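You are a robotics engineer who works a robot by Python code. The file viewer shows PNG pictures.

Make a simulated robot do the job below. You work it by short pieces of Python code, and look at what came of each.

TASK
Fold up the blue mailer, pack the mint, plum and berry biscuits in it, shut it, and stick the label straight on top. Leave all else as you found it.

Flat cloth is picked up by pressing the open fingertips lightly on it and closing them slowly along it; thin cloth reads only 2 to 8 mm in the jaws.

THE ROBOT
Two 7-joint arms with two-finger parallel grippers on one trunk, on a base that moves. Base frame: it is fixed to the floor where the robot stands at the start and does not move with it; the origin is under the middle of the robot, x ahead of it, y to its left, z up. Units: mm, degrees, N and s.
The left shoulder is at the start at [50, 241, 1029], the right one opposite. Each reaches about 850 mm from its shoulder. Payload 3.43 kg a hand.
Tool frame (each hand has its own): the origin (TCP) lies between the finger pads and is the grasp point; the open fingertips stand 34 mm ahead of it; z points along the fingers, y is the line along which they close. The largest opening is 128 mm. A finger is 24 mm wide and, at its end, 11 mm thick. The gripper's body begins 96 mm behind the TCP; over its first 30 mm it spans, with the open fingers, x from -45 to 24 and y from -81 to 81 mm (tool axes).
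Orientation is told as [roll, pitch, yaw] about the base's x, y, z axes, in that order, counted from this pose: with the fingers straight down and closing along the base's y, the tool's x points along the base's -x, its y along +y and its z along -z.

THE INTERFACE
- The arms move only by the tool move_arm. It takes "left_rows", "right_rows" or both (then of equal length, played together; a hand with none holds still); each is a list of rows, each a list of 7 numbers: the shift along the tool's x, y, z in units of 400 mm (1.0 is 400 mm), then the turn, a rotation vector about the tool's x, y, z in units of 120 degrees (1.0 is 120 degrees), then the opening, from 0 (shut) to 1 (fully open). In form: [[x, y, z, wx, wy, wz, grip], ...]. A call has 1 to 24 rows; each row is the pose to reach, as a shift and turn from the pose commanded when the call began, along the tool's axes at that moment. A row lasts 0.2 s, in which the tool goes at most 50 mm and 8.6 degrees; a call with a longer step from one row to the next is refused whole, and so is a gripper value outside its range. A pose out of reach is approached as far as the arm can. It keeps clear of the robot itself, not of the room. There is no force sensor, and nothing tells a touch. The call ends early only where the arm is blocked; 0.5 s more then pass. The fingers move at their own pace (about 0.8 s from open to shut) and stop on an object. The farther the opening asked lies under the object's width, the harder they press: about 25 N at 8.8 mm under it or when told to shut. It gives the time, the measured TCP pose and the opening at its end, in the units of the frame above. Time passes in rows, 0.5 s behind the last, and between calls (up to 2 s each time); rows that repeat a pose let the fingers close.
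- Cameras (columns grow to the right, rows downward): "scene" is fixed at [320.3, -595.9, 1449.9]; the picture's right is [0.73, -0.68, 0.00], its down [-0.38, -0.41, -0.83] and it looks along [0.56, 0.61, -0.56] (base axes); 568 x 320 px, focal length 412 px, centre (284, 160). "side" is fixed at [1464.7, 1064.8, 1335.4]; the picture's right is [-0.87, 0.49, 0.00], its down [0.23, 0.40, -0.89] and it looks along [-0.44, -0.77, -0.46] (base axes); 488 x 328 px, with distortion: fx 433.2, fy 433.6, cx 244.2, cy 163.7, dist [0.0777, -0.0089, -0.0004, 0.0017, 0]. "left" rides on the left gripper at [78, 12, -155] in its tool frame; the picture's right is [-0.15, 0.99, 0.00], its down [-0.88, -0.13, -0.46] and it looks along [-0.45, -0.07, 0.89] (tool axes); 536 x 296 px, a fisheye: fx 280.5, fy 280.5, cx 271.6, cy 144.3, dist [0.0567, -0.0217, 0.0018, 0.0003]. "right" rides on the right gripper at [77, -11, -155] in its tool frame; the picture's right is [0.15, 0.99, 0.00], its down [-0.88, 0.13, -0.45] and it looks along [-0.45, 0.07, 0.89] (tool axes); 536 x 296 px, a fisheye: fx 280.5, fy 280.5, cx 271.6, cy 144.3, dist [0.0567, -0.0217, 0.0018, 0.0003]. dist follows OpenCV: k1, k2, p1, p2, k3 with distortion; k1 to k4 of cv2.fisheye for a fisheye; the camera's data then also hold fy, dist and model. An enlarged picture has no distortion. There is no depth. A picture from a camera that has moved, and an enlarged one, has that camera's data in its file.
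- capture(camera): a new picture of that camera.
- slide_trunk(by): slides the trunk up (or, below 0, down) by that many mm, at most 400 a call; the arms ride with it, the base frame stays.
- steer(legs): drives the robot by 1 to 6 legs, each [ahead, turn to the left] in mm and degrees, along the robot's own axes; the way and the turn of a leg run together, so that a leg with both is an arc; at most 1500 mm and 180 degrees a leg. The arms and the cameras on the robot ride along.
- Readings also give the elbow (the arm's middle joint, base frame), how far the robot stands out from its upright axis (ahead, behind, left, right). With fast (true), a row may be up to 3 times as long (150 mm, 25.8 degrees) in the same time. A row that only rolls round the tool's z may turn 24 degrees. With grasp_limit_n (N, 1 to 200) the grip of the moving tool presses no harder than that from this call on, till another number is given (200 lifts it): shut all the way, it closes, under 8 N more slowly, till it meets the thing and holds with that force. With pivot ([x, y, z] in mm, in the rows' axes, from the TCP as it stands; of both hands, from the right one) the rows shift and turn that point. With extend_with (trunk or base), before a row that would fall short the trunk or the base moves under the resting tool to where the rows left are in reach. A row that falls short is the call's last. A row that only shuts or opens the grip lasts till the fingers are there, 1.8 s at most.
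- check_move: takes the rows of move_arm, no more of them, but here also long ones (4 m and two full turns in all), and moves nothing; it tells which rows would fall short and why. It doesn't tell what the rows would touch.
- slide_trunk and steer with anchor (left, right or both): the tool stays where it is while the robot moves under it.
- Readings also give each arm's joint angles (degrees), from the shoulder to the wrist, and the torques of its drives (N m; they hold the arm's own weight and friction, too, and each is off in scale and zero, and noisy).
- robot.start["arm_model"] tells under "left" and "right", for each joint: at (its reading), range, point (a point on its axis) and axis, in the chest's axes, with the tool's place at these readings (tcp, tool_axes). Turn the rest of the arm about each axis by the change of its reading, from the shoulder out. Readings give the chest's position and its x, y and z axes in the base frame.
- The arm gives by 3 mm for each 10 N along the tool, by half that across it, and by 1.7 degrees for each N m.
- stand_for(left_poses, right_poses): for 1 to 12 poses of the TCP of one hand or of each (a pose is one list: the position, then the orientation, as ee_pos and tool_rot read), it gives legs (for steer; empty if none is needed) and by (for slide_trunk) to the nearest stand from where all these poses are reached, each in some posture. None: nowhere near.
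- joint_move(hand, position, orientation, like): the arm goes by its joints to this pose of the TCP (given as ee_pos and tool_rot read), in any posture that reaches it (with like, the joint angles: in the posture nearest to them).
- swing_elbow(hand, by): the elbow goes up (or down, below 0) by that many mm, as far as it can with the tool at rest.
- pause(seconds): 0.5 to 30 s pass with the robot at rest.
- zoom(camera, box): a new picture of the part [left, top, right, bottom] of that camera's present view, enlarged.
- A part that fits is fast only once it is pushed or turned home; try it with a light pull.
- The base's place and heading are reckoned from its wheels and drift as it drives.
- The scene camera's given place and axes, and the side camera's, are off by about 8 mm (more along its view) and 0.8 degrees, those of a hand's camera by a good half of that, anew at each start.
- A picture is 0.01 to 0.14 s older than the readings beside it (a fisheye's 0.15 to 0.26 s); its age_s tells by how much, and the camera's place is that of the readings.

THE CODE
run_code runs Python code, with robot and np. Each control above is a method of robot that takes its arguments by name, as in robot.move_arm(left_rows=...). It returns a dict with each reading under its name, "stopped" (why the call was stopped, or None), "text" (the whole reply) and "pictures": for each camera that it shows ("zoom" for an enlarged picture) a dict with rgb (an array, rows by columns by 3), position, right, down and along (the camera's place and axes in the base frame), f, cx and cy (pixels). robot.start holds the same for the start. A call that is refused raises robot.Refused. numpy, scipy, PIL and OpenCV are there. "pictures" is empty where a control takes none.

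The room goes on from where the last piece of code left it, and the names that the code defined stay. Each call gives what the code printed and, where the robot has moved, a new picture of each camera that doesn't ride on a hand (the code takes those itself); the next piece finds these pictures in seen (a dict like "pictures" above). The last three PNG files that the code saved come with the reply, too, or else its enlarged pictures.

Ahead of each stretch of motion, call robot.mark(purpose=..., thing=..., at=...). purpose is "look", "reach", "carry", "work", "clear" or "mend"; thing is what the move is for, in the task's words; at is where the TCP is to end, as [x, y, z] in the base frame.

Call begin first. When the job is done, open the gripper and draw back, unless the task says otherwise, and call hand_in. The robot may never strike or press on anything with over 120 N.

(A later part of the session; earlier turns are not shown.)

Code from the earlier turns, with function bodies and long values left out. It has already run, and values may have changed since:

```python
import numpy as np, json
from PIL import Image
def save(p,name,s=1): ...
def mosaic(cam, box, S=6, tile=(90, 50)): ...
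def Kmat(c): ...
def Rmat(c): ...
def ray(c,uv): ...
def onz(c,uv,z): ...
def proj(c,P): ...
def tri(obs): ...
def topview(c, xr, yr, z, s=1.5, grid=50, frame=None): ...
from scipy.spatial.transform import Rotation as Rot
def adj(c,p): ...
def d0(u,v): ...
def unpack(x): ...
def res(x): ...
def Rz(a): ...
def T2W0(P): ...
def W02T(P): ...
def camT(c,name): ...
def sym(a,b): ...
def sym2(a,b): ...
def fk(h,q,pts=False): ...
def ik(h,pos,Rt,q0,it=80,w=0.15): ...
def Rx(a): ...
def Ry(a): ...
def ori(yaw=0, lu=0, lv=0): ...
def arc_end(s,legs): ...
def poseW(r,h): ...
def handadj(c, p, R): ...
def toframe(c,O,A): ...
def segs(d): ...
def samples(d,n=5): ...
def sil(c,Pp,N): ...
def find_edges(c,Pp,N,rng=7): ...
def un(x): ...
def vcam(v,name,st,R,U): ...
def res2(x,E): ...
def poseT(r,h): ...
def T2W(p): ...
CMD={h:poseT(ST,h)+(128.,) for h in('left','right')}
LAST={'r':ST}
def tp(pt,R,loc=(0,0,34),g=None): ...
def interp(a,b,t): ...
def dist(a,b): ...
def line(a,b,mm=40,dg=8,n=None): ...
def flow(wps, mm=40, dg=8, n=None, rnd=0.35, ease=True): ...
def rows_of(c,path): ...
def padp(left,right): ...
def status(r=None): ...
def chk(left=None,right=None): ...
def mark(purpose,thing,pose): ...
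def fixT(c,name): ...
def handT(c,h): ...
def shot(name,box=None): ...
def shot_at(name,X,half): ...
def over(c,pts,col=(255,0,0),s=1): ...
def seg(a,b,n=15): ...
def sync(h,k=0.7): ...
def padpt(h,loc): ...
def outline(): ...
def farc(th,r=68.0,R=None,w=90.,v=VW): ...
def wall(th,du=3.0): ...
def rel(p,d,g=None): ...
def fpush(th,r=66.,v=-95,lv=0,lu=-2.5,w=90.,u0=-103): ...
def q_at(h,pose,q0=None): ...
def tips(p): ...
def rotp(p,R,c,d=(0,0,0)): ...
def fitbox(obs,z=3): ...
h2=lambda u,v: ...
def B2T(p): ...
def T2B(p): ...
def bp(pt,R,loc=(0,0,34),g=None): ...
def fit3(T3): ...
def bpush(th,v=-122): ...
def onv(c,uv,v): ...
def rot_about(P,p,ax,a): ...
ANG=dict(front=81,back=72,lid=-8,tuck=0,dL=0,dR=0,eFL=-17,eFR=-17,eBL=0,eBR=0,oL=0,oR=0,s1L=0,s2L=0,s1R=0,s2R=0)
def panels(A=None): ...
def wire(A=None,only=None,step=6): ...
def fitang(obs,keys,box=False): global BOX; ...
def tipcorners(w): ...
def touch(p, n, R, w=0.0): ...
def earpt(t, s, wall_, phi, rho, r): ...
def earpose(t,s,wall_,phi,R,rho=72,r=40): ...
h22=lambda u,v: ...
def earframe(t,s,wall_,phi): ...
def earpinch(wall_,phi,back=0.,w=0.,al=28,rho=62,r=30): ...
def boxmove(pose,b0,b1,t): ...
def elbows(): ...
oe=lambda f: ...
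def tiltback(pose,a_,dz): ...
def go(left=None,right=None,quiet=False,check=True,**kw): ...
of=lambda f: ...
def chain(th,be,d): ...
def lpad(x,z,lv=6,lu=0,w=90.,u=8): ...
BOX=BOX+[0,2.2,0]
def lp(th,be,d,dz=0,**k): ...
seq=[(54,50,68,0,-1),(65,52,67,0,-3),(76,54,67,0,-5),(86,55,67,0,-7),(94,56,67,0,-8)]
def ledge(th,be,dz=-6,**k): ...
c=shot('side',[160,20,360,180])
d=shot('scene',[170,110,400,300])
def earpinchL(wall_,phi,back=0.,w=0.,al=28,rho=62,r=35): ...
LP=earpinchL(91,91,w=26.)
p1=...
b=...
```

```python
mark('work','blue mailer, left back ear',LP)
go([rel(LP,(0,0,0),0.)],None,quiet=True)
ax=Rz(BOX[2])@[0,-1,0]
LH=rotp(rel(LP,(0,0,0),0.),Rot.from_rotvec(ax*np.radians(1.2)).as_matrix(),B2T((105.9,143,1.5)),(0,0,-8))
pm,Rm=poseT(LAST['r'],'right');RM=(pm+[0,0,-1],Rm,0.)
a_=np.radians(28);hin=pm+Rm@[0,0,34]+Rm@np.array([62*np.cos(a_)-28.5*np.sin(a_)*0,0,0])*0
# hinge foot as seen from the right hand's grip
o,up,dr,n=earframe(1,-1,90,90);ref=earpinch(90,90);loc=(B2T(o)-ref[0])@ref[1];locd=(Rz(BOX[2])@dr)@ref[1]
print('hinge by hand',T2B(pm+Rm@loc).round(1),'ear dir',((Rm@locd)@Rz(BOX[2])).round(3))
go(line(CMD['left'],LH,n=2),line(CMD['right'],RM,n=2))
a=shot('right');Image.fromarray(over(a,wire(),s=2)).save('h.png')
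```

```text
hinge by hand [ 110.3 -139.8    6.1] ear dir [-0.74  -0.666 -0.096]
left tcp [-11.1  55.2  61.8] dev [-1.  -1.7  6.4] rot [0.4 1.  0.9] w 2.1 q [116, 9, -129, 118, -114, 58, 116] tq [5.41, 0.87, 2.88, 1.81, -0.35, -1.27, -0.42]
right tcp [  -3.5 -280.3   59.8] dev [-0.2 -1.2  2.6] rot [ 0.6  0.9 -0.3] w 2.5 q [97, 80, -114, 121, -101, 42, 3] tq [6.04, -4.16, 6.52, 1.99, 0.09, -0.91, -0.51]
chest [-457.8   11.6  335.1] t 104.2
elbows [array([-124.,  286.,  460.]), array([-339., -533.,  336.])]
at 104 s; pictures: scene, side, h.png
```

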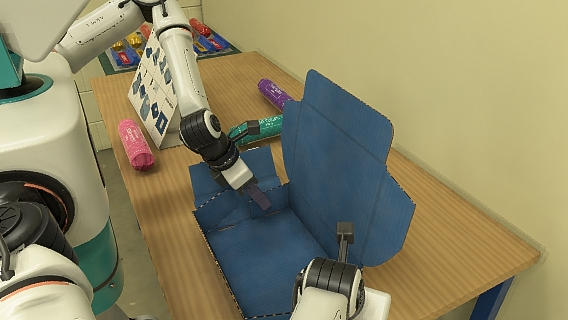

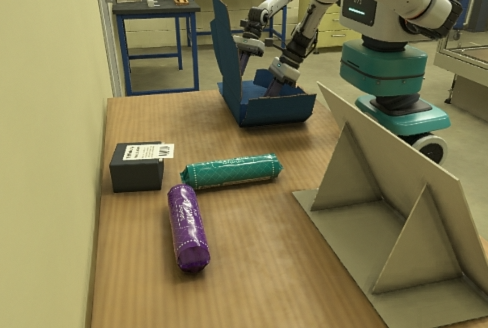

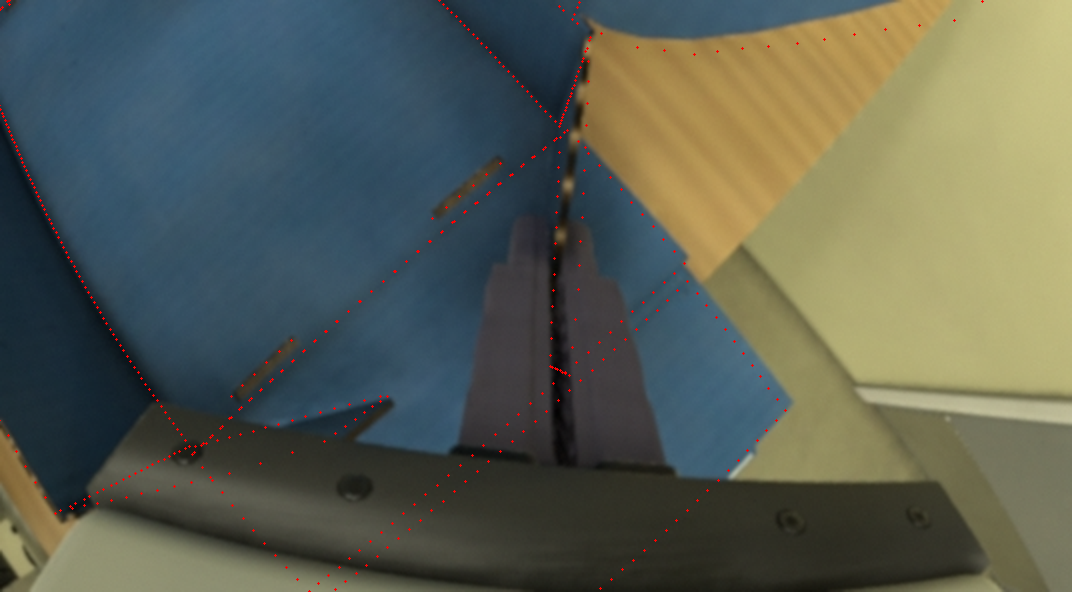

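```python
LH2=rel(LH,(0,0,-4))
hp=B2T((106.5,-143,0))
pr=[rotp(RM,Rz(-a_),hp,(0,0,1.8)) for a_ in(3,10,18,26,34,40,43.5)]
mark('work','blue mailer, right back ear',pr[-1])
if go([LH2],pr):
    a0=shot('right')
    go(None,[rel(pr[-1],(0,0,0),26.)]*2)
ANG.update(eBR=91)
a=shot('right');Image.fromarray(np.vstack([over(a0,wire(None,['slot','floor']),s=2),over(a,wire(None,['slot','floor','eBR']),s=2)])).save('h.png')
```

```text
left tcp [-11.5  54.5  62.3] dev [-1.4 -2.4 10.9] rot [ 0.1 -0.2  1. ] w 2.5 q [116, 9, -129, 118, -116, 58, 118] tq [3.72, 0.31, 1.82, 1.99, 0.14, -1.4, -0.48]
right tcp [ -20.1 -225.9   61.2] dev [-1.  -2.7  2.2] rot [ 1.2 -0.1  0.1] w 2.7 q [90, 60, -110, 135, -138, 74, 89] tq [8.26, -3.44, 6.99, 2.67, -0.98, -1.45, -0.32]
chest [-457.3   10.8  338.5] t 106.1
elbows [array([-122.,  283.,  463.]), array([-237., -489.,  331.])]
left tcp [-11.6  54.1  62.3] dev [-1.4 -2.7 10.9] rot [ 0.4 -0.2  1. ] w 2.5 q [116, 8, -129, 118, -116, 58, 118] tq [3.95, 0.96, 1.74, 2.41, 0.05, -1.33, -0.46]
right tcp [ -19.7 -223.    61.1] dev [-0.5  0.2  2.1] rot [0.  0.3 0.4] w 25.5 q [90, 58, -110, 134, -138, 76, 89] tq [9.43, -0.02, 6.4, 0.93, -0.53, -0.12, 0.0]
chest [-457.2   11.4  338.5] t 107.6
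elbows [array([-122.,  282.,  460.]), array([-228., -483.,  334.])]
at 108 s; pictures: scene, side, h.png
```

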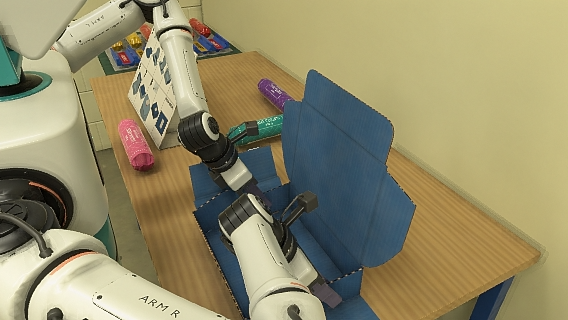

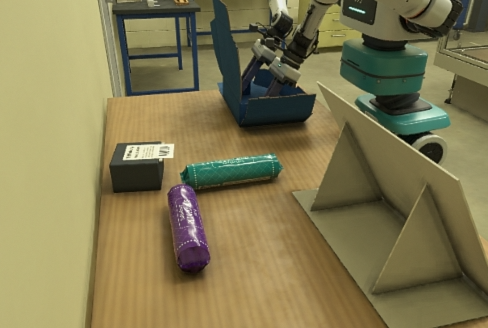

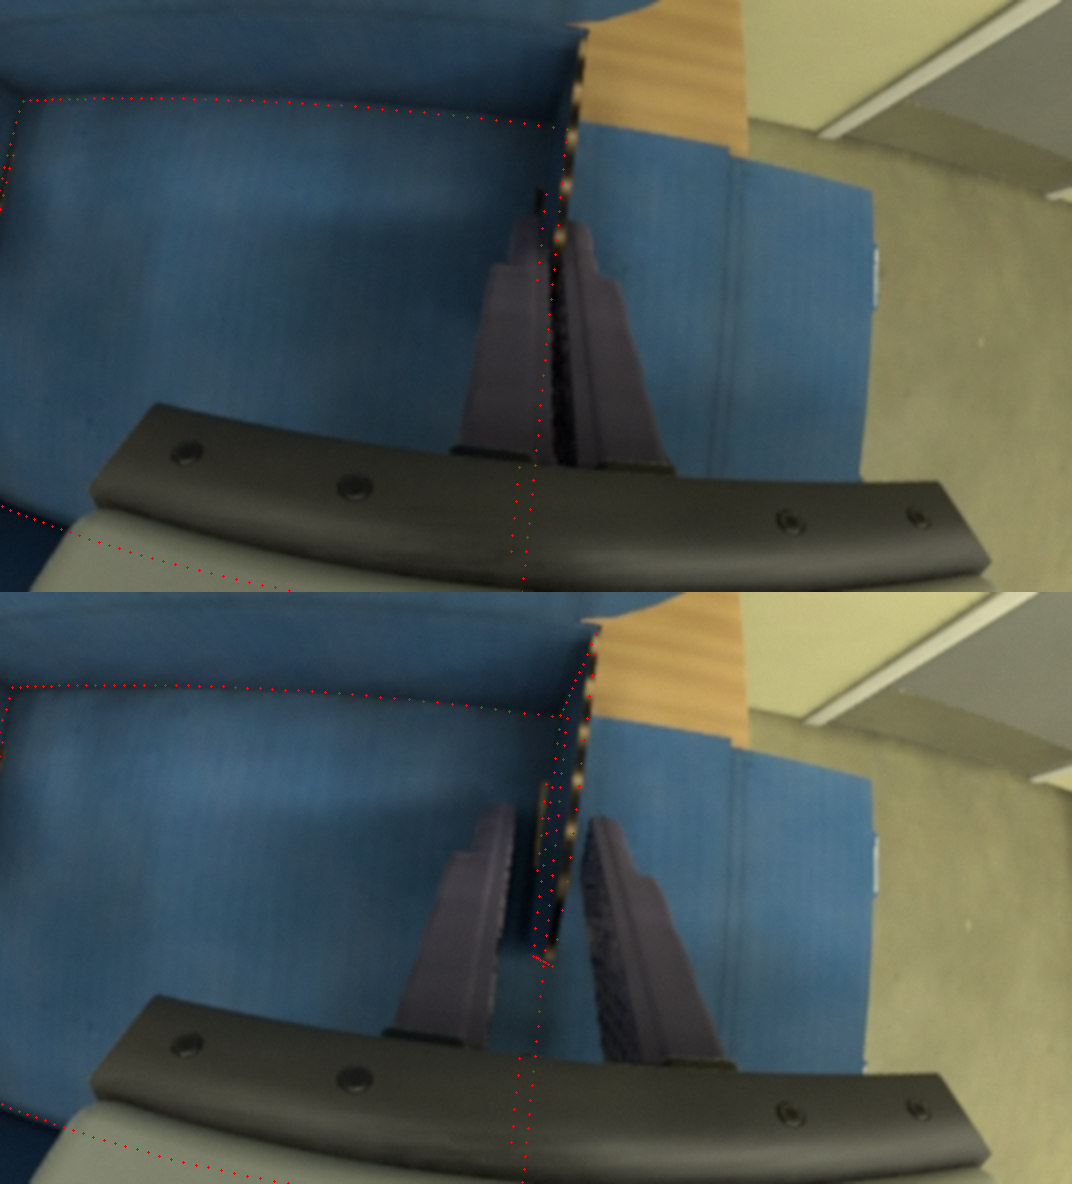

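```python
def cage(s,I,l,w,u=0.,lu=0.):
    # s=-1 right side, +1 left; I = (x,z) of the inner finger's pad corner; l = lean outward
    R=ori(180,lu,s*l);return bp((u,s*I[0],I[1]),R,(0,s*w/2,34),w)
def cage1(s,th,be,l=38.,w=70.,ov=18.,**k):
    g=th+be;L=np.radians(l);up=np.array([np.sin(L),np.cos(L)]);bk=np.array([-np.cos(L),np.sin(L)])
    if g<90-l: I=chain(th,be,74.7)-ov*up-11*bk
    elif g<180-l: I=chain(th,be,74.7-ov)-11*bk
    else: I=chain(th,be,74.7-ov-11)
    return cage(s,I,l,w,**k)
def cage2(s,be,d=45.7,xo=148.4,zo=37.,**k):
    I=chain(90,be,d);dz=max(0,I[1]-zo);return cage(s,I,np.degrees(np.arctan2(dz,xo-I[0])),float(np.hypot(dz,xo-I[0])),**k)
C0=cage1(-1,-3,-2);Cout=rel(C0,Rz(BOX[2])@[0,-26,0])
cur=CMD['right']
pr=flow([cur,rel(cur,cur[1]@[0,0,-78]),bp((10,-290,105),ori(180,-12,-20),g=56.),cage(-1,(335,45),38,70.),Cout],mm=42)+line(Cout,C0,n=2)
def show(path,s):
    for p in path: print([T2B(p[0]+p[1]@[0,k_,34]).round(0).astype(int).tolist() for k_ in(s*(p[2]/2+11),s*p[2]/2,-s*p[2]/2)],round(p[2]))
show(pr,-1)
print([round(dist(a_,b_)[1]) for a_,b_ in zip([CMD['right']]+pr,pr)])
S1=[(4,4),(12,9),(22,15),(34,22),(46,30),(58,38),(70,46),(81,53),(90,59),(91,70),(91,82)]
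ph1=[cage1(-1,*s_) for s_ in S1];ph2=[cage2(-1,b_) for b_ in(94,106,117,128,138,148,157,165,171,176,180)]
show(ph1+ph2,-1);print([round(dist(a_,b_)[1]) for a_,b_ in zip(ph1+ph2,(ph1+ph2)[1:])]);chk(None,pr+ph1+ph2)
```

```text
[[35, -115, 49], [35, -126, 49], [34, -152, 50]] 26
[[14, -115, 80], [14, -126, 81], [13, -152, 82]] 26
[[6, -142, 97], [6, -153, 96], [6, -186, 95]] 33
[[6, -174, 102], [6, -185, 101], [8, -224, 96]] 39
[[6, -206, 108], [7, -216, 106], [10, -261, 96]] 46
[[6, -237, 110], [7, -248, 107], [11, -298, 91]] 53
[[5, -266, 102], [6, -276, 98], [9, -330, 75]] 59
[[3, -291, 83], [3, -300, 77], [6, -355, 46]] 63
[[1, -313, 60], [1, -322, 54], [2, -378, 15]] 68
[[0, -324, 28], [0, -333, 21], [0, -388, -22]] 70
[[0, -321, -10], [0, -329, -17], [0, -384, -60]] 70
[[0, -319, -25], [0, -328, -32], [0, -383, -75]] 70
[[0, -306, -25], [0, -315, -32], [0, -370, -75]] 70
[[0, -293, -25], [0, -302, -32], [0, -357, -75]] 70
[0, 0, 6, 7, 7, 7, 7, 7, 7, 4, 0, 0, 0, 0]
[[0, -293, 2], [0, -302, -4], [0, -357, -48]] 70
[[0, -287, 31], [0, -296, 24], [0, -351, -19]] 70
[[0, -273, 63], [0, -282, 56], [0, -337, 13]] 70
[[0, -248, 95], [0, -257, 89], [0, -312, 45]] 70
[[0, -218, 117], [0, -227, 110], [0, -282, 67]] 70
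[[0, -184, 130], [0, -193, 123], [0, -248, 80]] 70
[[0, -149, 132], [0, -158, 125], [0, -213, 82]] 70
[[0, -118, 125], [0, -127, 119], [0, -182, 76]] 70
[[0, -96, 116], [0, -105, 109], [0, -160, 66]] 70
[[0, -90, 107], [0, -99, 100], [0, -154, 57]] 70
[[0, -87, 97], [0, -96, 90], [0, -151, 47]] 70
[[0, -88, 88], [0, -96, 81], [0, -148, 37]] 68
[[0, -88, 77], [0, -97, 71], [0, -148, 37]] 62
[[0, -90, 67], [0, -100, 62], [0, -148, 37]] 55
[[0, -93, 58], [0, -104, 54], [0, -148, 37]] 48
[[0, -98, 51], [0, -109, 48], [0, -148, 37]] 41
[[0, -104, 44], [0, -115, 42], [0, -148, 37]] 34
[[0, -110, 39], [0, -121, 38], [0, -148, 37]] 28
[[0, -116, 35], [0, -127, 35], [0, -148, 35]] 22
[[0, -120, 34], [0, -131, 34], [0, -148, 34]] 17
[[0, -124, 33], [0, -135, 33], [0, -148, 33]] 13
[[0, -128, 33], [0, -139, 33], [0, -148, 33]] 10
[0, 0, 0, 0, 0, 0, 0, 0, 0, 0, 2, 7, 6, 6, 6, 6, 6, 2, 0, 0, 0]
36 rows: every row is in reach
at 108 s; pictures: scene, side
```

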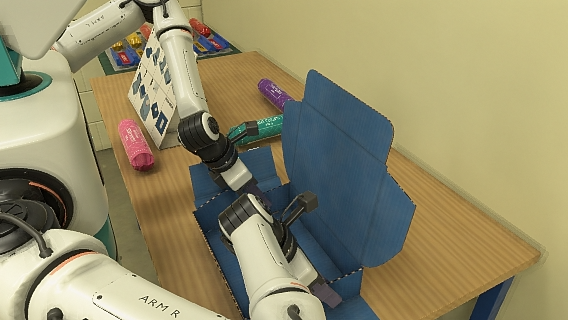

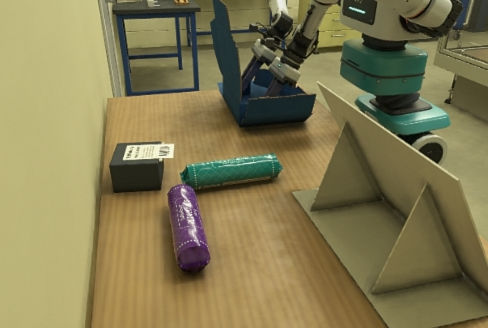

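```python
import inspect
print(len(pr), len(ph1), len(ph2))
for p in pr: print(np.round(p[0],1), p[2])
print()
for p in ph1: print(np.round(p[0],1), np.round(p[1][:,2],2), p[2])
print()
for p in ph2: print(np.round(p[0],1), np.round(p[1][:,2],2), round(p[2],1))
c=shot('scene',[170,130,430,320]); save(c,'a.png',1)
c=shot('side',[160,20,360,180]); save(c,'b.png',1)
```

```text
14 11 11
[ -31.8 -221.4   78.1] 26.0
[ -52.4 -221.1  109.9] 26.47167494062375
[ -58.8 -253.7  125.6] 32.511405186874036
[ -57.  -291.7  129.4] 39.29432066997067
[ -54.5 -329.7  132.1] 46.0747267132737
[ -52.6 -367.   130.2] 52.68791230127476
[ -52.5 -400.6  117.2] 58.58144269080238
[ -54.3 -428.2   91.2] 63.32660905951682
[ -56.4 -453.    62.3] 67.6210859876851
[ -57.5 -464.7   26.6] 69.97526129249788
[ -57.3 -461.3  -11.5] 70.0
[ -57.3 -459.8  -26.7] 70.0
[ -56.7 -446.9  -26.7] 70.0
[ -56.2 -433.9  -26.7] 70.0

[ -56.2 -433.7    0.7] [ 0.03  0.62 -0.79] 70.0
[ -55.9 -428.    29. ] [ 0.03  0.62 -0.79] 70.0
[ -55.3 -413.8   61.6] [ 0.03  0.62 -0.79] 70.0
[ -54.3 -388.7   93.8] [ 0.03  0.62 -0.79] 70.0
[ -53.1 -359.2  115.6] [ 0.03  0.62 -0.79] 70.0
[ -51.6 -325.2  128.1] [ 0.03  0.62 -0.79] 70.0
[ -50.2 -289.9  130.4] [ 0.03  0.62 -0.79] 70.0
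[ -48.9 -259.3  123.9] [ 0.03  0.62 -0.79] 70.0
[ -48.  -237.2  114.1] [ 0.03  0.62 -0.79] 70.0
[ -47.7 -230.9  105.2] [ 0.03  0.62 -0.79] 70.0
[ -47.6 -228.    95.5] [ 0.03  0.62 -0.79] 70.0

[ -47.6 -227.9   85. ] [ 0.03  0.64 -0.76] 68.4
[ -47.5 -225.3   82.4] [ 0.02  0.55 -0.83] 61.7
[ -47.4 -223.4   79.8] [ 0.02  0.46 -0.89] 55.0
[ -47.3 -222.1   77.3] [ 0.02  0.36 -0.93] 47.9
[ -47.3 -221.2   75.2] [ 0.01  0.26 -0.97] 41.1
[ -47.3 -220.5   73.2] [ 0.01  0.15 -0.99] 34.0
[ -47.2 -219.8   71.5] [ 0.    0.04 -1.  ] 27.5
[ -47.3 -221.4   69.4] [ 0.  0. -1.] 21.6
[ -47.4 -223.7   67.9] [ 0.  0. -1.] 17.0
[ -47.5 -225.6   67. ] [ 0.  0. -1.] 13.1
[ -47.5 -227.2   66.6] [ 0.  0. -1.] 9.9
at 108 s; pictures: a.png, b.png
```

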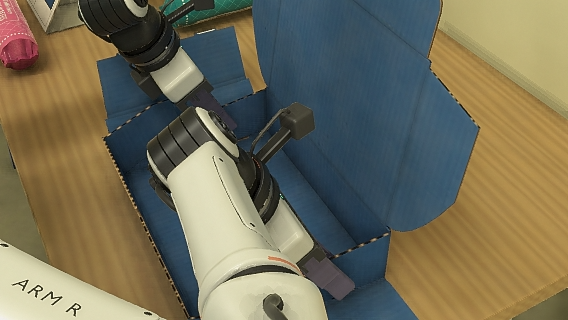

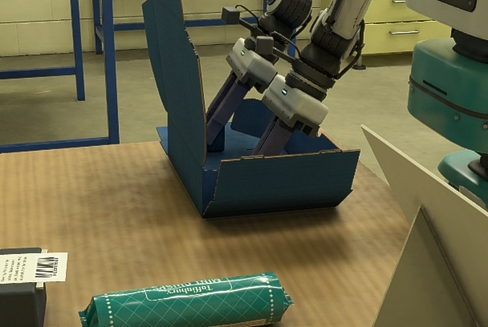

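```python
mark('reach','right side wall of the mailer',pr[-1])
ok=go(right=pr)
c=shot('right');save(c,'a.png',2)
c=shot('scene',[170,130,490,320]); save(c,'b.png',2)
c=shot('left');save(c,'c.png',2)
```

```text
left tcp [-11.5  54.2  62.2] dev [-1.3 -2.7 10.8] rot [ 0.2 -0.3  0.8] w 2.5 q [116, 8, -129, 118, -116, 58, 118] tq [3.42, 0.85, 1.32, 2.31, 0.27, -1.24, -0.54]
right tcp [ -57.6 -434.4  -25.2] dev [-1.4 -0.5  1.5] rot [-0.3  0.1  0.5] w 75.2 q [80, 76, -113, 70, -40, 69, -24] tq [7.75, 2.19, 6.22, -0.58, 0.8, 0.19, -0.03]
chest [-457.3   11.3  337.3] t 111.3
elbows [array([-123.,  284.,  461.]), array([-313., -524.,  312.])]
at 111 s; pictures: scene, side, a.png, b.png, c.png
```

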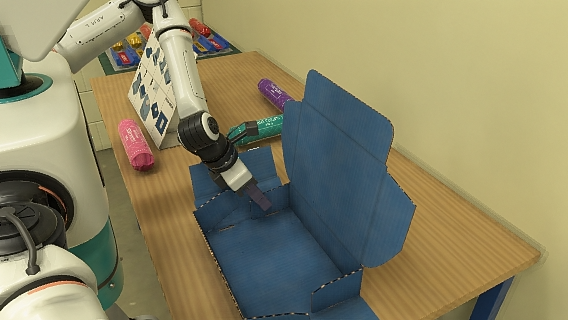

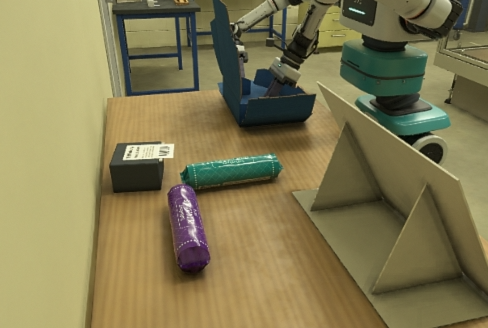

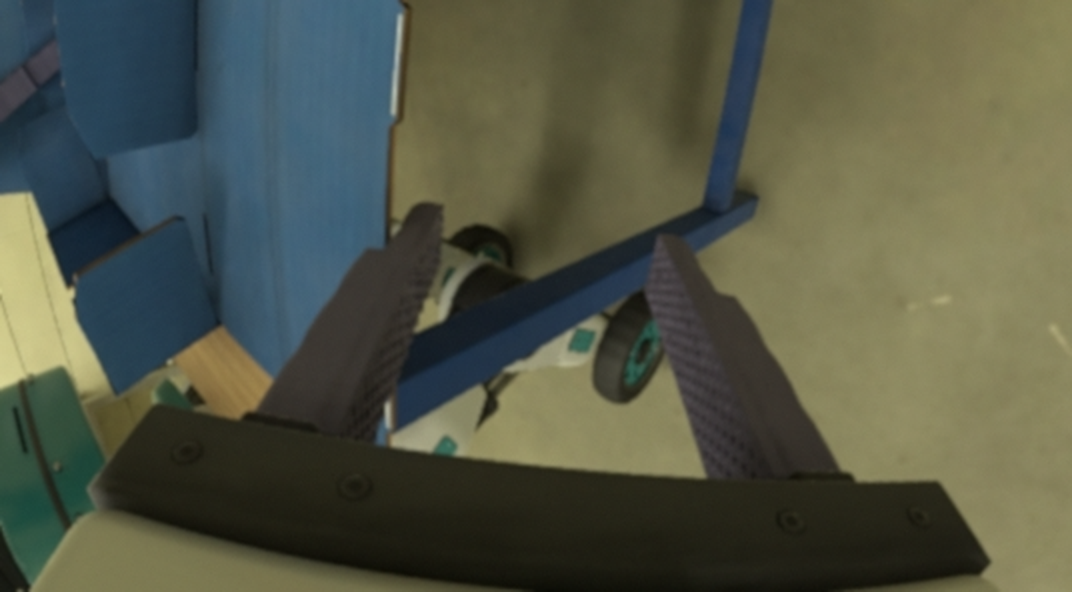

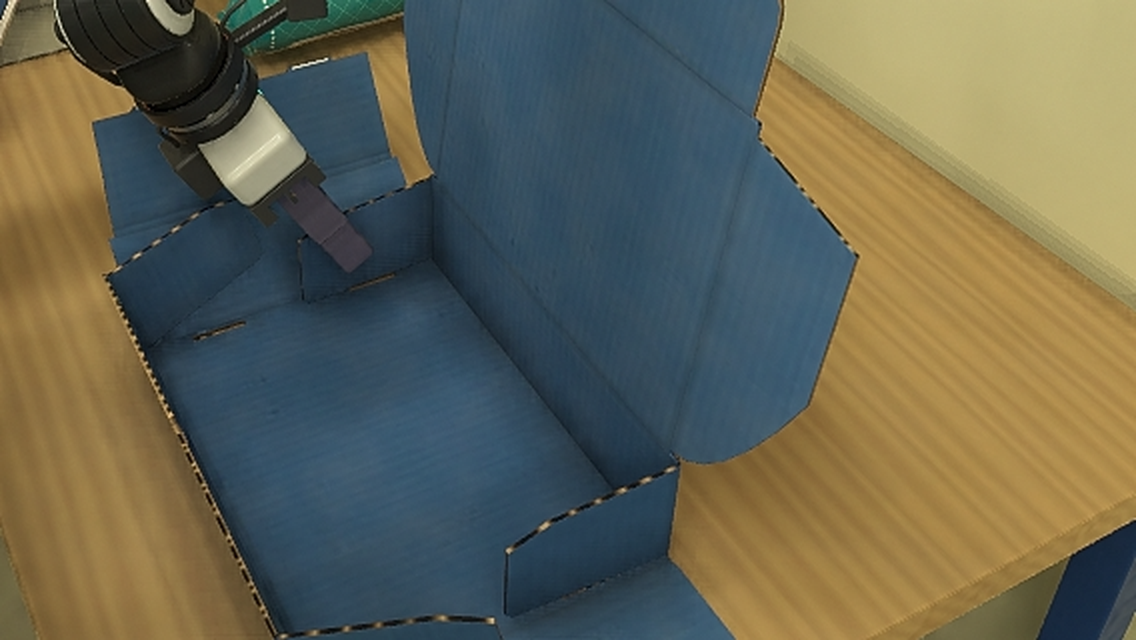

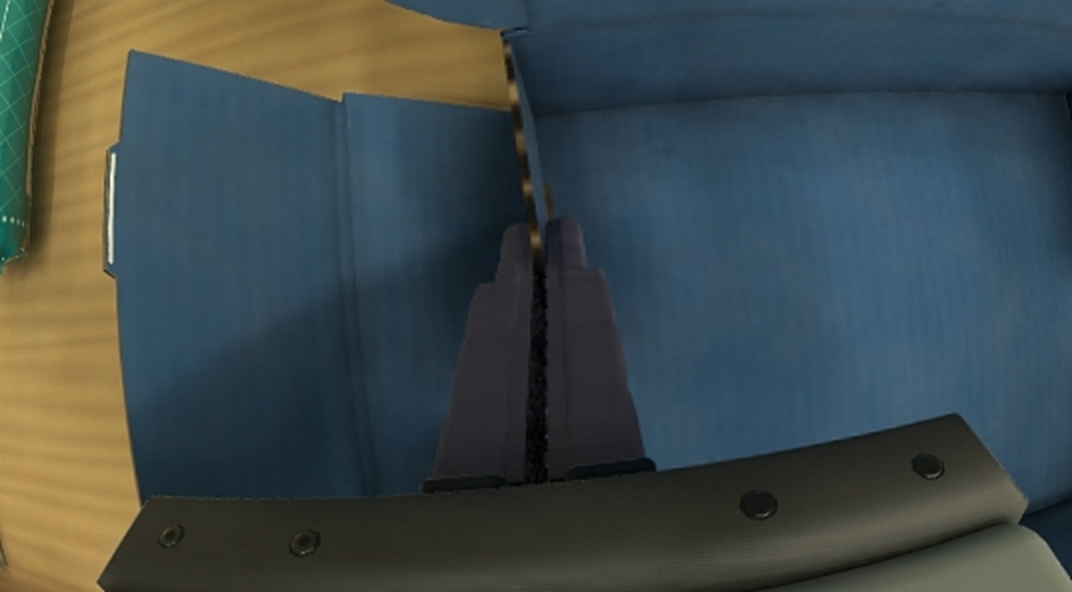

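```python
mark('work','right side wall of the mailer',ph1[-1])
ok=go(right=ph1[:6])
c=shot('right');save(c,'a.png',2)
c=shot('scene',[170,130,490,320]); save(c,'b.png',2)
c=shot('side',[180,20,340,140]); save(c,'c.png',2)
```

```text
left tcp [-11.5  54.2  62.2] dev [-1.3 -2.7 10.8] rot [ 0.2 -0.3  0.7] w 2.5 q [116, 9, -129, 118, -116, 58, 118] tq [3.56, 0.94, 1.36, 1.77, 0.65, -1.6, -0.66]
right tcp [ -51.4 -327.2  130.3] dev [ 0.2 -2.   2.3] rot [-0.2  0.2  0.4] w 69.6 q [104, 82, -108, 99, -52, 75, 11] tq [7.07, -3.69, 7.55, 0.33, 1.11, 0.0, -0.04]
chest [-457.    11.   334.4] t 113.0
elbows [array([-122.,  283.,  461.]), array([-349., -535.,  343.])]
at 113 s; pictures: scene, side, a.png, b.png, c.png
```

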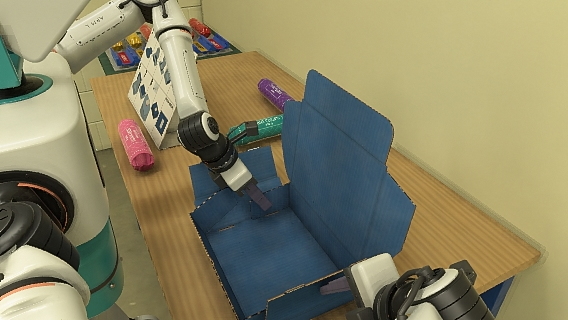

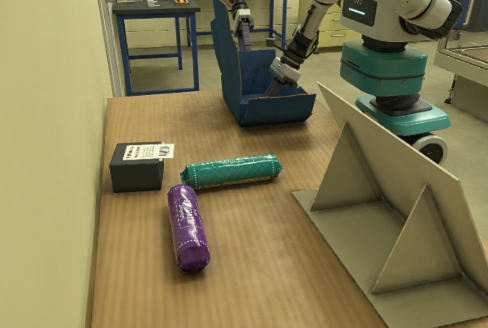

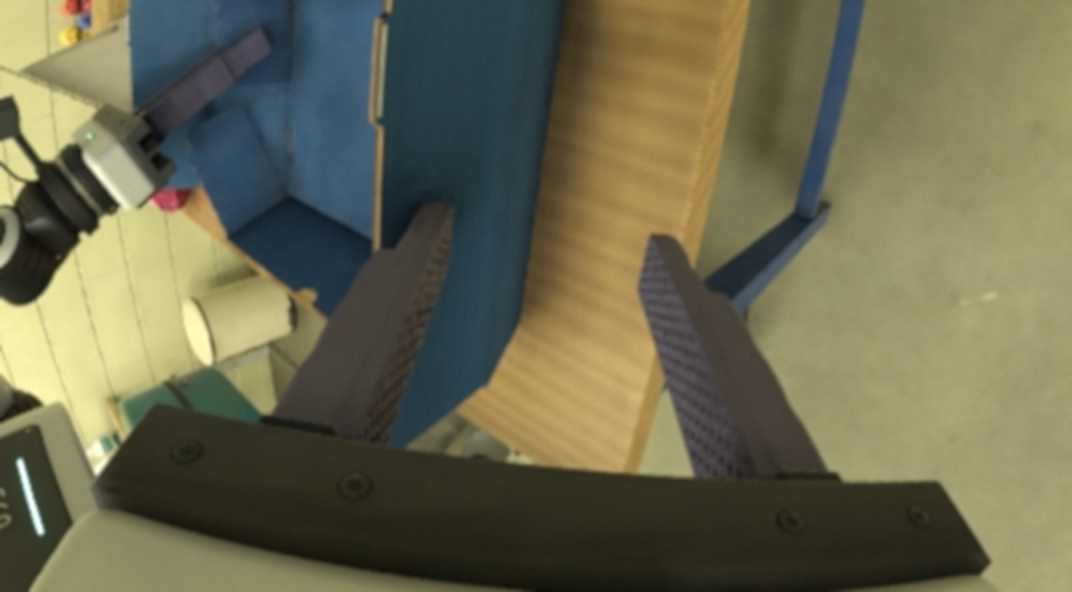

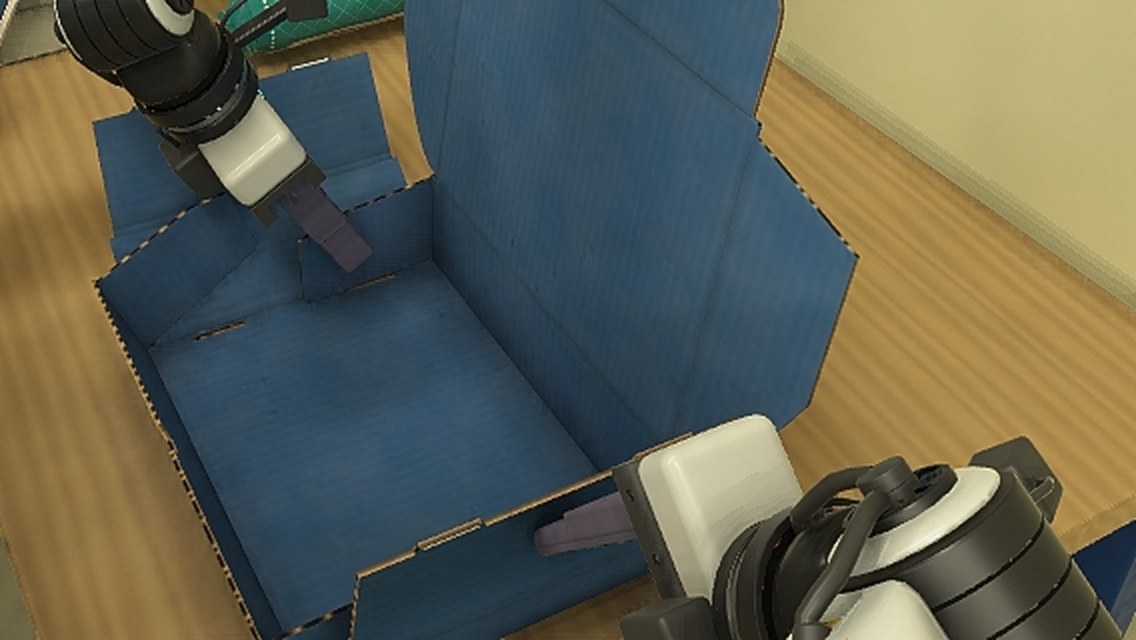

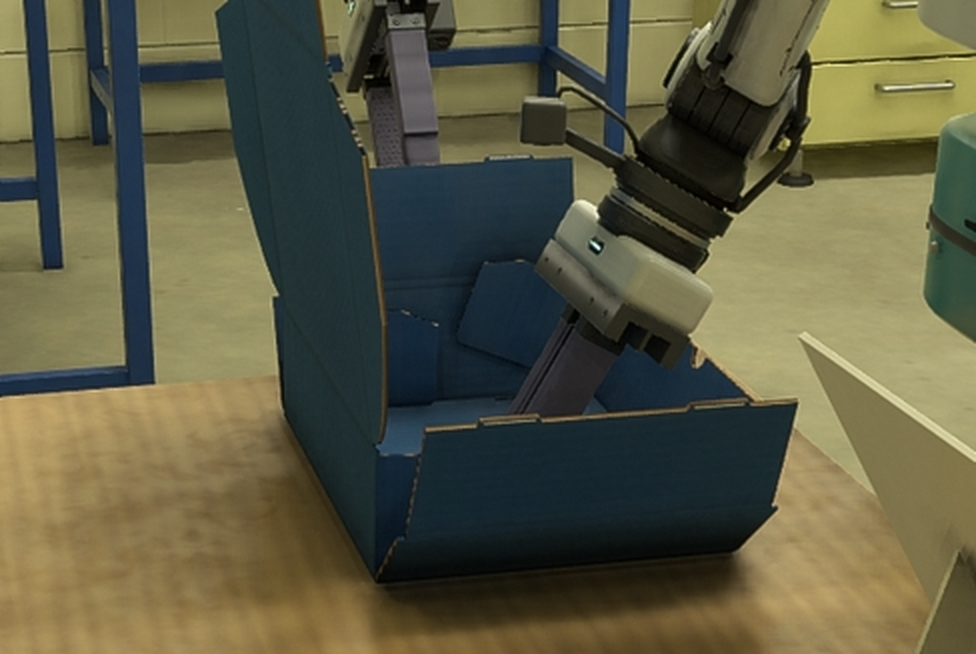

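```python
print(ANG,BOX)
cs=shot('side',[220,30,320,120]); save(cs,'a.png',2)
cc=shot('scene',[185,175,375,320]); save(cc,'b.png',2)
print(cs['rgb'].shape,cc['rgb'].shape)
```

```text
{'front': 76, 'back': 91, 'lid': np.float64(-6.246729456644747), 'tuck': 0, 'dL': 0, 'dR': 0, 'eFL': 75, 'eFR': np.float64(66.43591624798195), 'eBL': 90, 'eBR': 91, 'oL': 39, 'oR': 0, 's1L': 11, 's2L': 11, 's1R': 0, 's2R': 0} [-41.55643304 -83.90615962  -2.3917559 ]
(327, 488, 3) (320, 568, 3)
at 113 s; pictures: a.png, b.png
```

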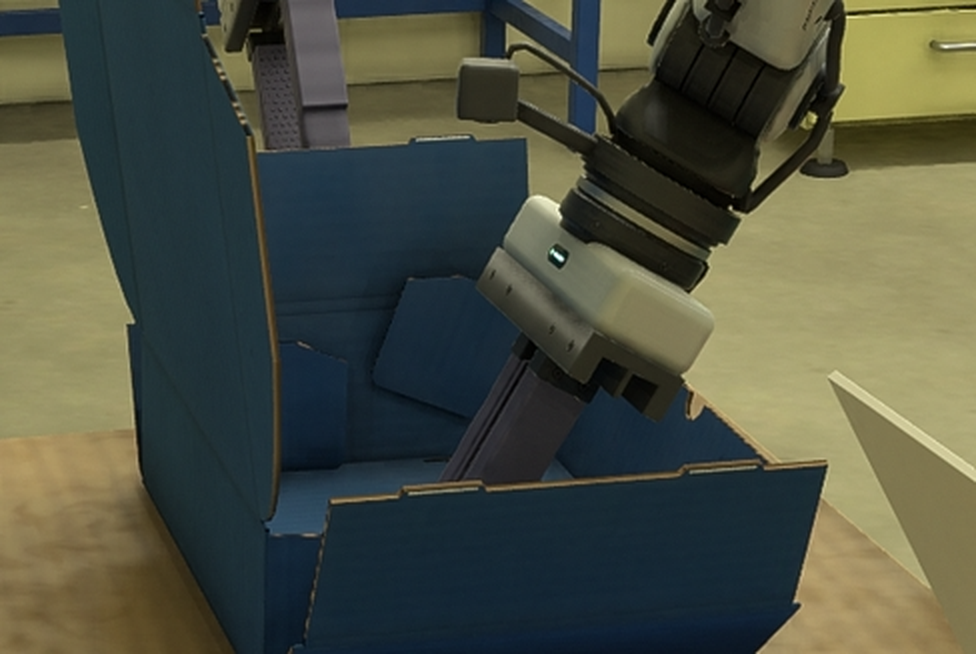

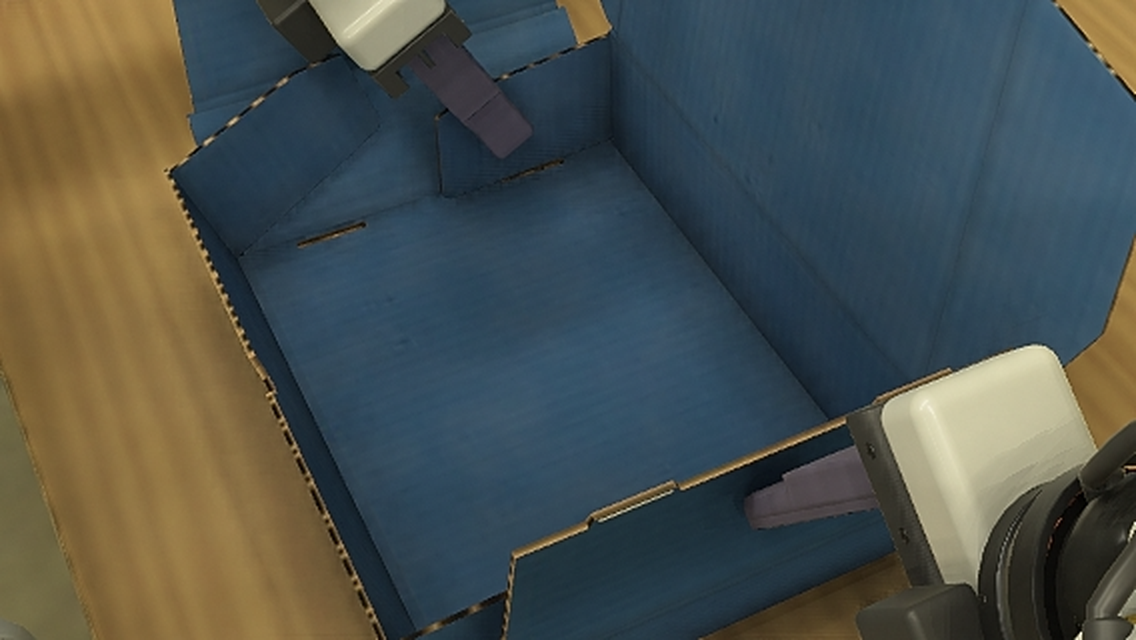

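```python
obs=[(cc,np.array([170,173])/2,'front',2),(cs,np.array([408,278])/2,'eFR',3),(cs,np.array([372,381])/2,'eFR',1),(cs,np.array([526,139])/2,'iR',1),(cc,np.array([513,556])/2,'iR',1)]
ANG.update(oR=65,s1R=10,s2R=10,front=66,eFR=75)
fitang(obs,['front','eFR','oR','s1R'])
Image.fromarray(over(cs,wire(only=['front','eFR','eBR','oR','iR','floor']),s=2)).save('a.png')
Image.fromarray(over(cc,wire(),s=2)).save('b.png')
for k in('eFR','eBR','oR','iR'): print(k,panels()[k].round(0).tolist())
```

```text
{'front': 70.4, 'eFR': 69.7, 'oR': 74.9, 's1R': -9.2} [-41.6 -83.9  -2.4] [-0.5 -4.6  0.6  0.3  4.3  0.7  3.3 -0.5 -4.1  0.8]
eFR [[-107.0, -143.0, 5.0], [-21.0, -177.0, 35.0], [-18.0, -179.0, 41.0], [-35.0, -179.0, 88.0], [-61.0, -170.0, 91.0], [-131.0, -143.0, 72.0]]
eBR [[106.0, -143.0, 5.0], [8.0, -142.0, 3.0], [4.0, -142.0, 7.0], [3.0, -142.0, 58.0], [28.0, -142.0, 69.0], [105.0, -143.0, 76.0]]
oR [[-108.0, -147.0, 2.0], [-108.0, -167.0, 76.0], [108.0, -167.0, 76.0], [108.0, -147.0, 2.0]]
iR [[-104.0, -169.0, 82.0], [-101.0, -188.0, 154.0], [101.0, -188.0, 154.0], [104.0, -169.0, 82.0]]
at 113 s; pictures: a.png, b.png
```

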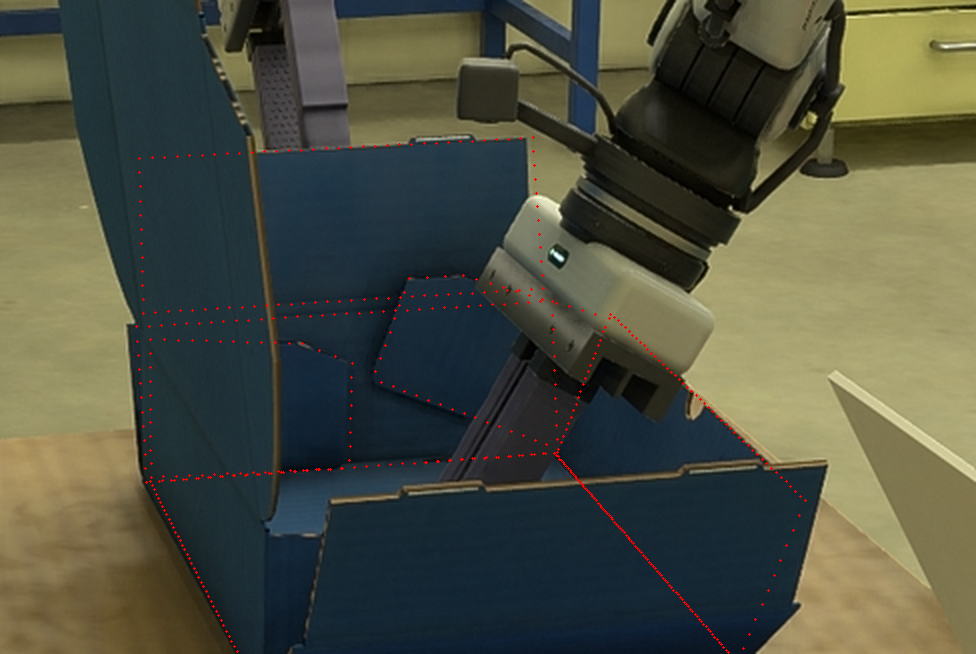

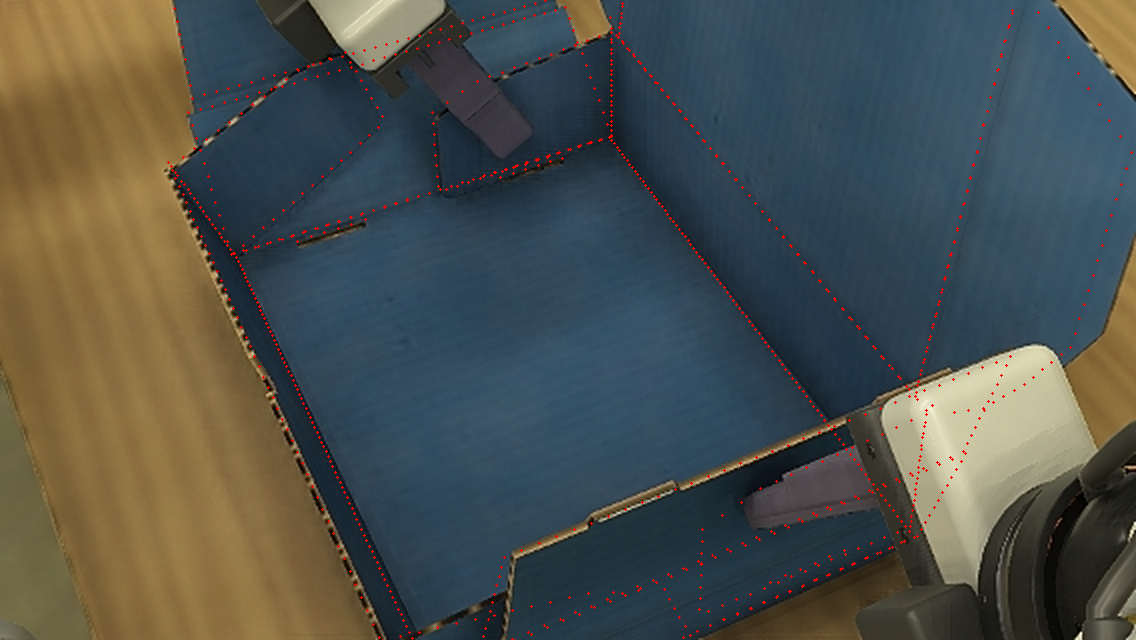

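```python
ok=go(right=ph1[6:9])
c=shot('right');save(c,'a.png',2)
cc=shot('scene',[170,130,490,320]); save(cc,'b.png',2)
cs=shot('side',[220,30,320,120]); save(cs,'c.png',2)
```

```text
left tcp [-11.5  54.2  62.2] dev [-1.3 -2.7 10.8] rot [ 0.2 -0.3  0.7] w 2.5 q [116, 9, -129, 118, -116, 58, 118] tq [3.39, 1.13, 1.75, 1.64, 0.4, -1.5, -0.37]
right tcp [ -47.7 -240.6  113.5] dev [ 0.3 -3.4 -0.6] rot [-0.1  0.3  0.3] w 69.1 q [100, 76, -108, 108, -55, 63, 23] tq [7.45, -3.41, 7.25, 1.42, 1.3, -0.52, -0.04]
chest [-457.1   10.8  334.5] t 113.9
elbows [array([-122.,  283.,  461.]), array([-312., -524.,  343.])]
at 114 s; pictures: scene, side, a.png, b.png, c.png
```

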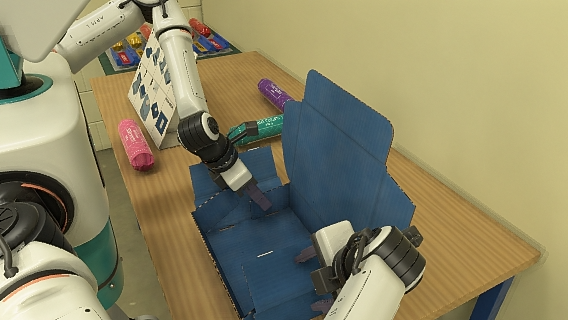

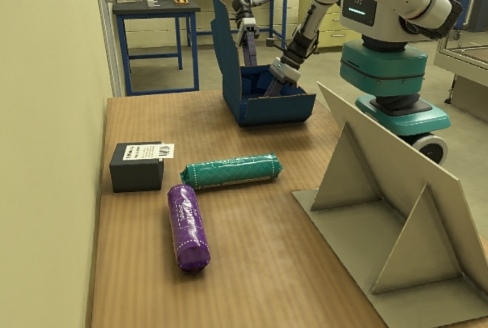

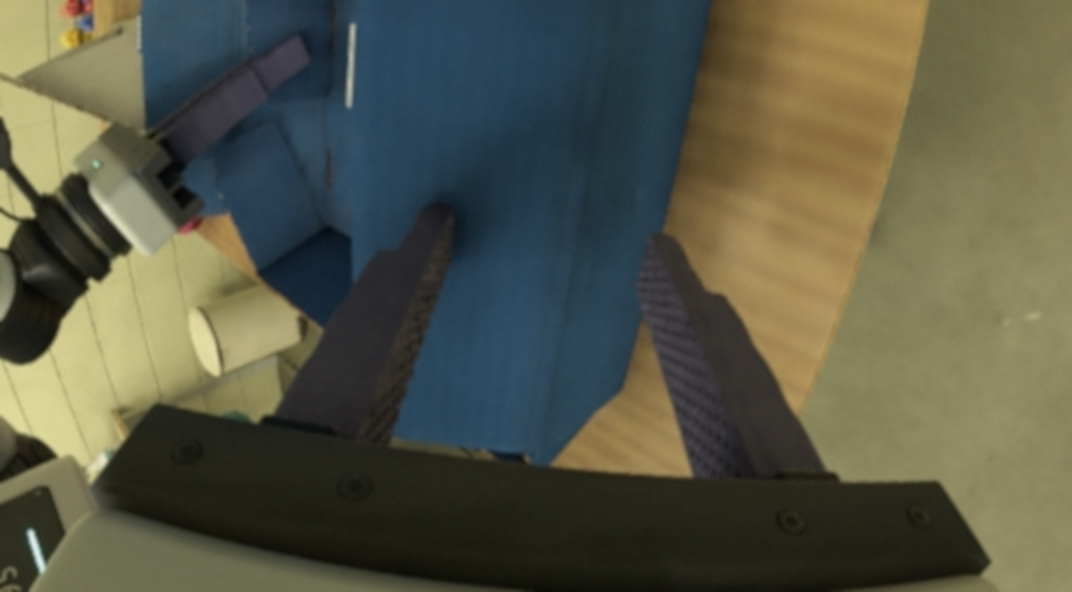

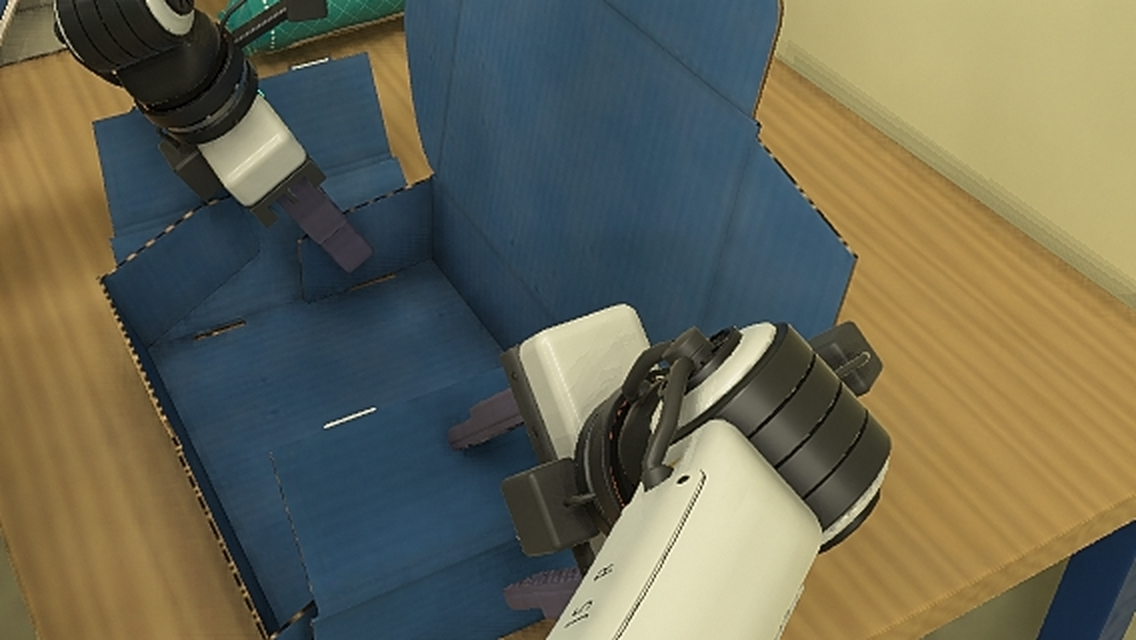

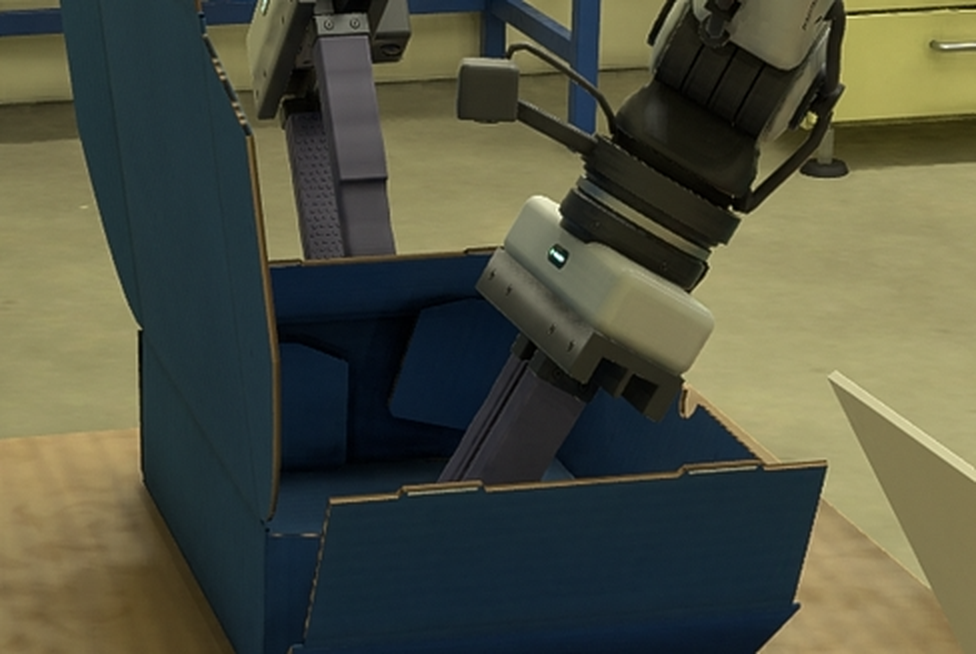

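```python
mark('work','right inner wall of the mailer',ph2[-1])
ok=go(right=ph1[9:]+ph2[:3])
c=shot('right');save(c,'a.png',2)
cc=shot('scene',[170,130,490,320]); save(cc,'b.png',2)
cs=shot('side',[220,30,320,120]); save(cs,'c.png',2)
```

```text
left tcp [-11.5  54.3  62.2] dev [-1.4 -2.6 10.8] rot [ 0.2 -0.4  0.7] w 2.4 q [116, 9, -129, 118, -116, 58, 118] tq [4.09, 0.82, 1.46, 2.08, 0.55, -1.41, -0.45]
right tcp [ -48.6 -224.6   83.3] dev [-1.3 -1.2  3.5] rot [-0.   0.2  0.4] w 56.1 q [102, 69, -113, 112, -67, 60, 35] tq [7.94, -2.87, 6.24, 0.49, 0.52, -0.36, -0.03]
chest [-457.2   11.1  334.4] t 115.5
elbows [array([-122.,  283.,  461.]), array([-280., -514.,  354.])]
at 116 s; pictures: scene, side, a.png, b.png, c.png
```

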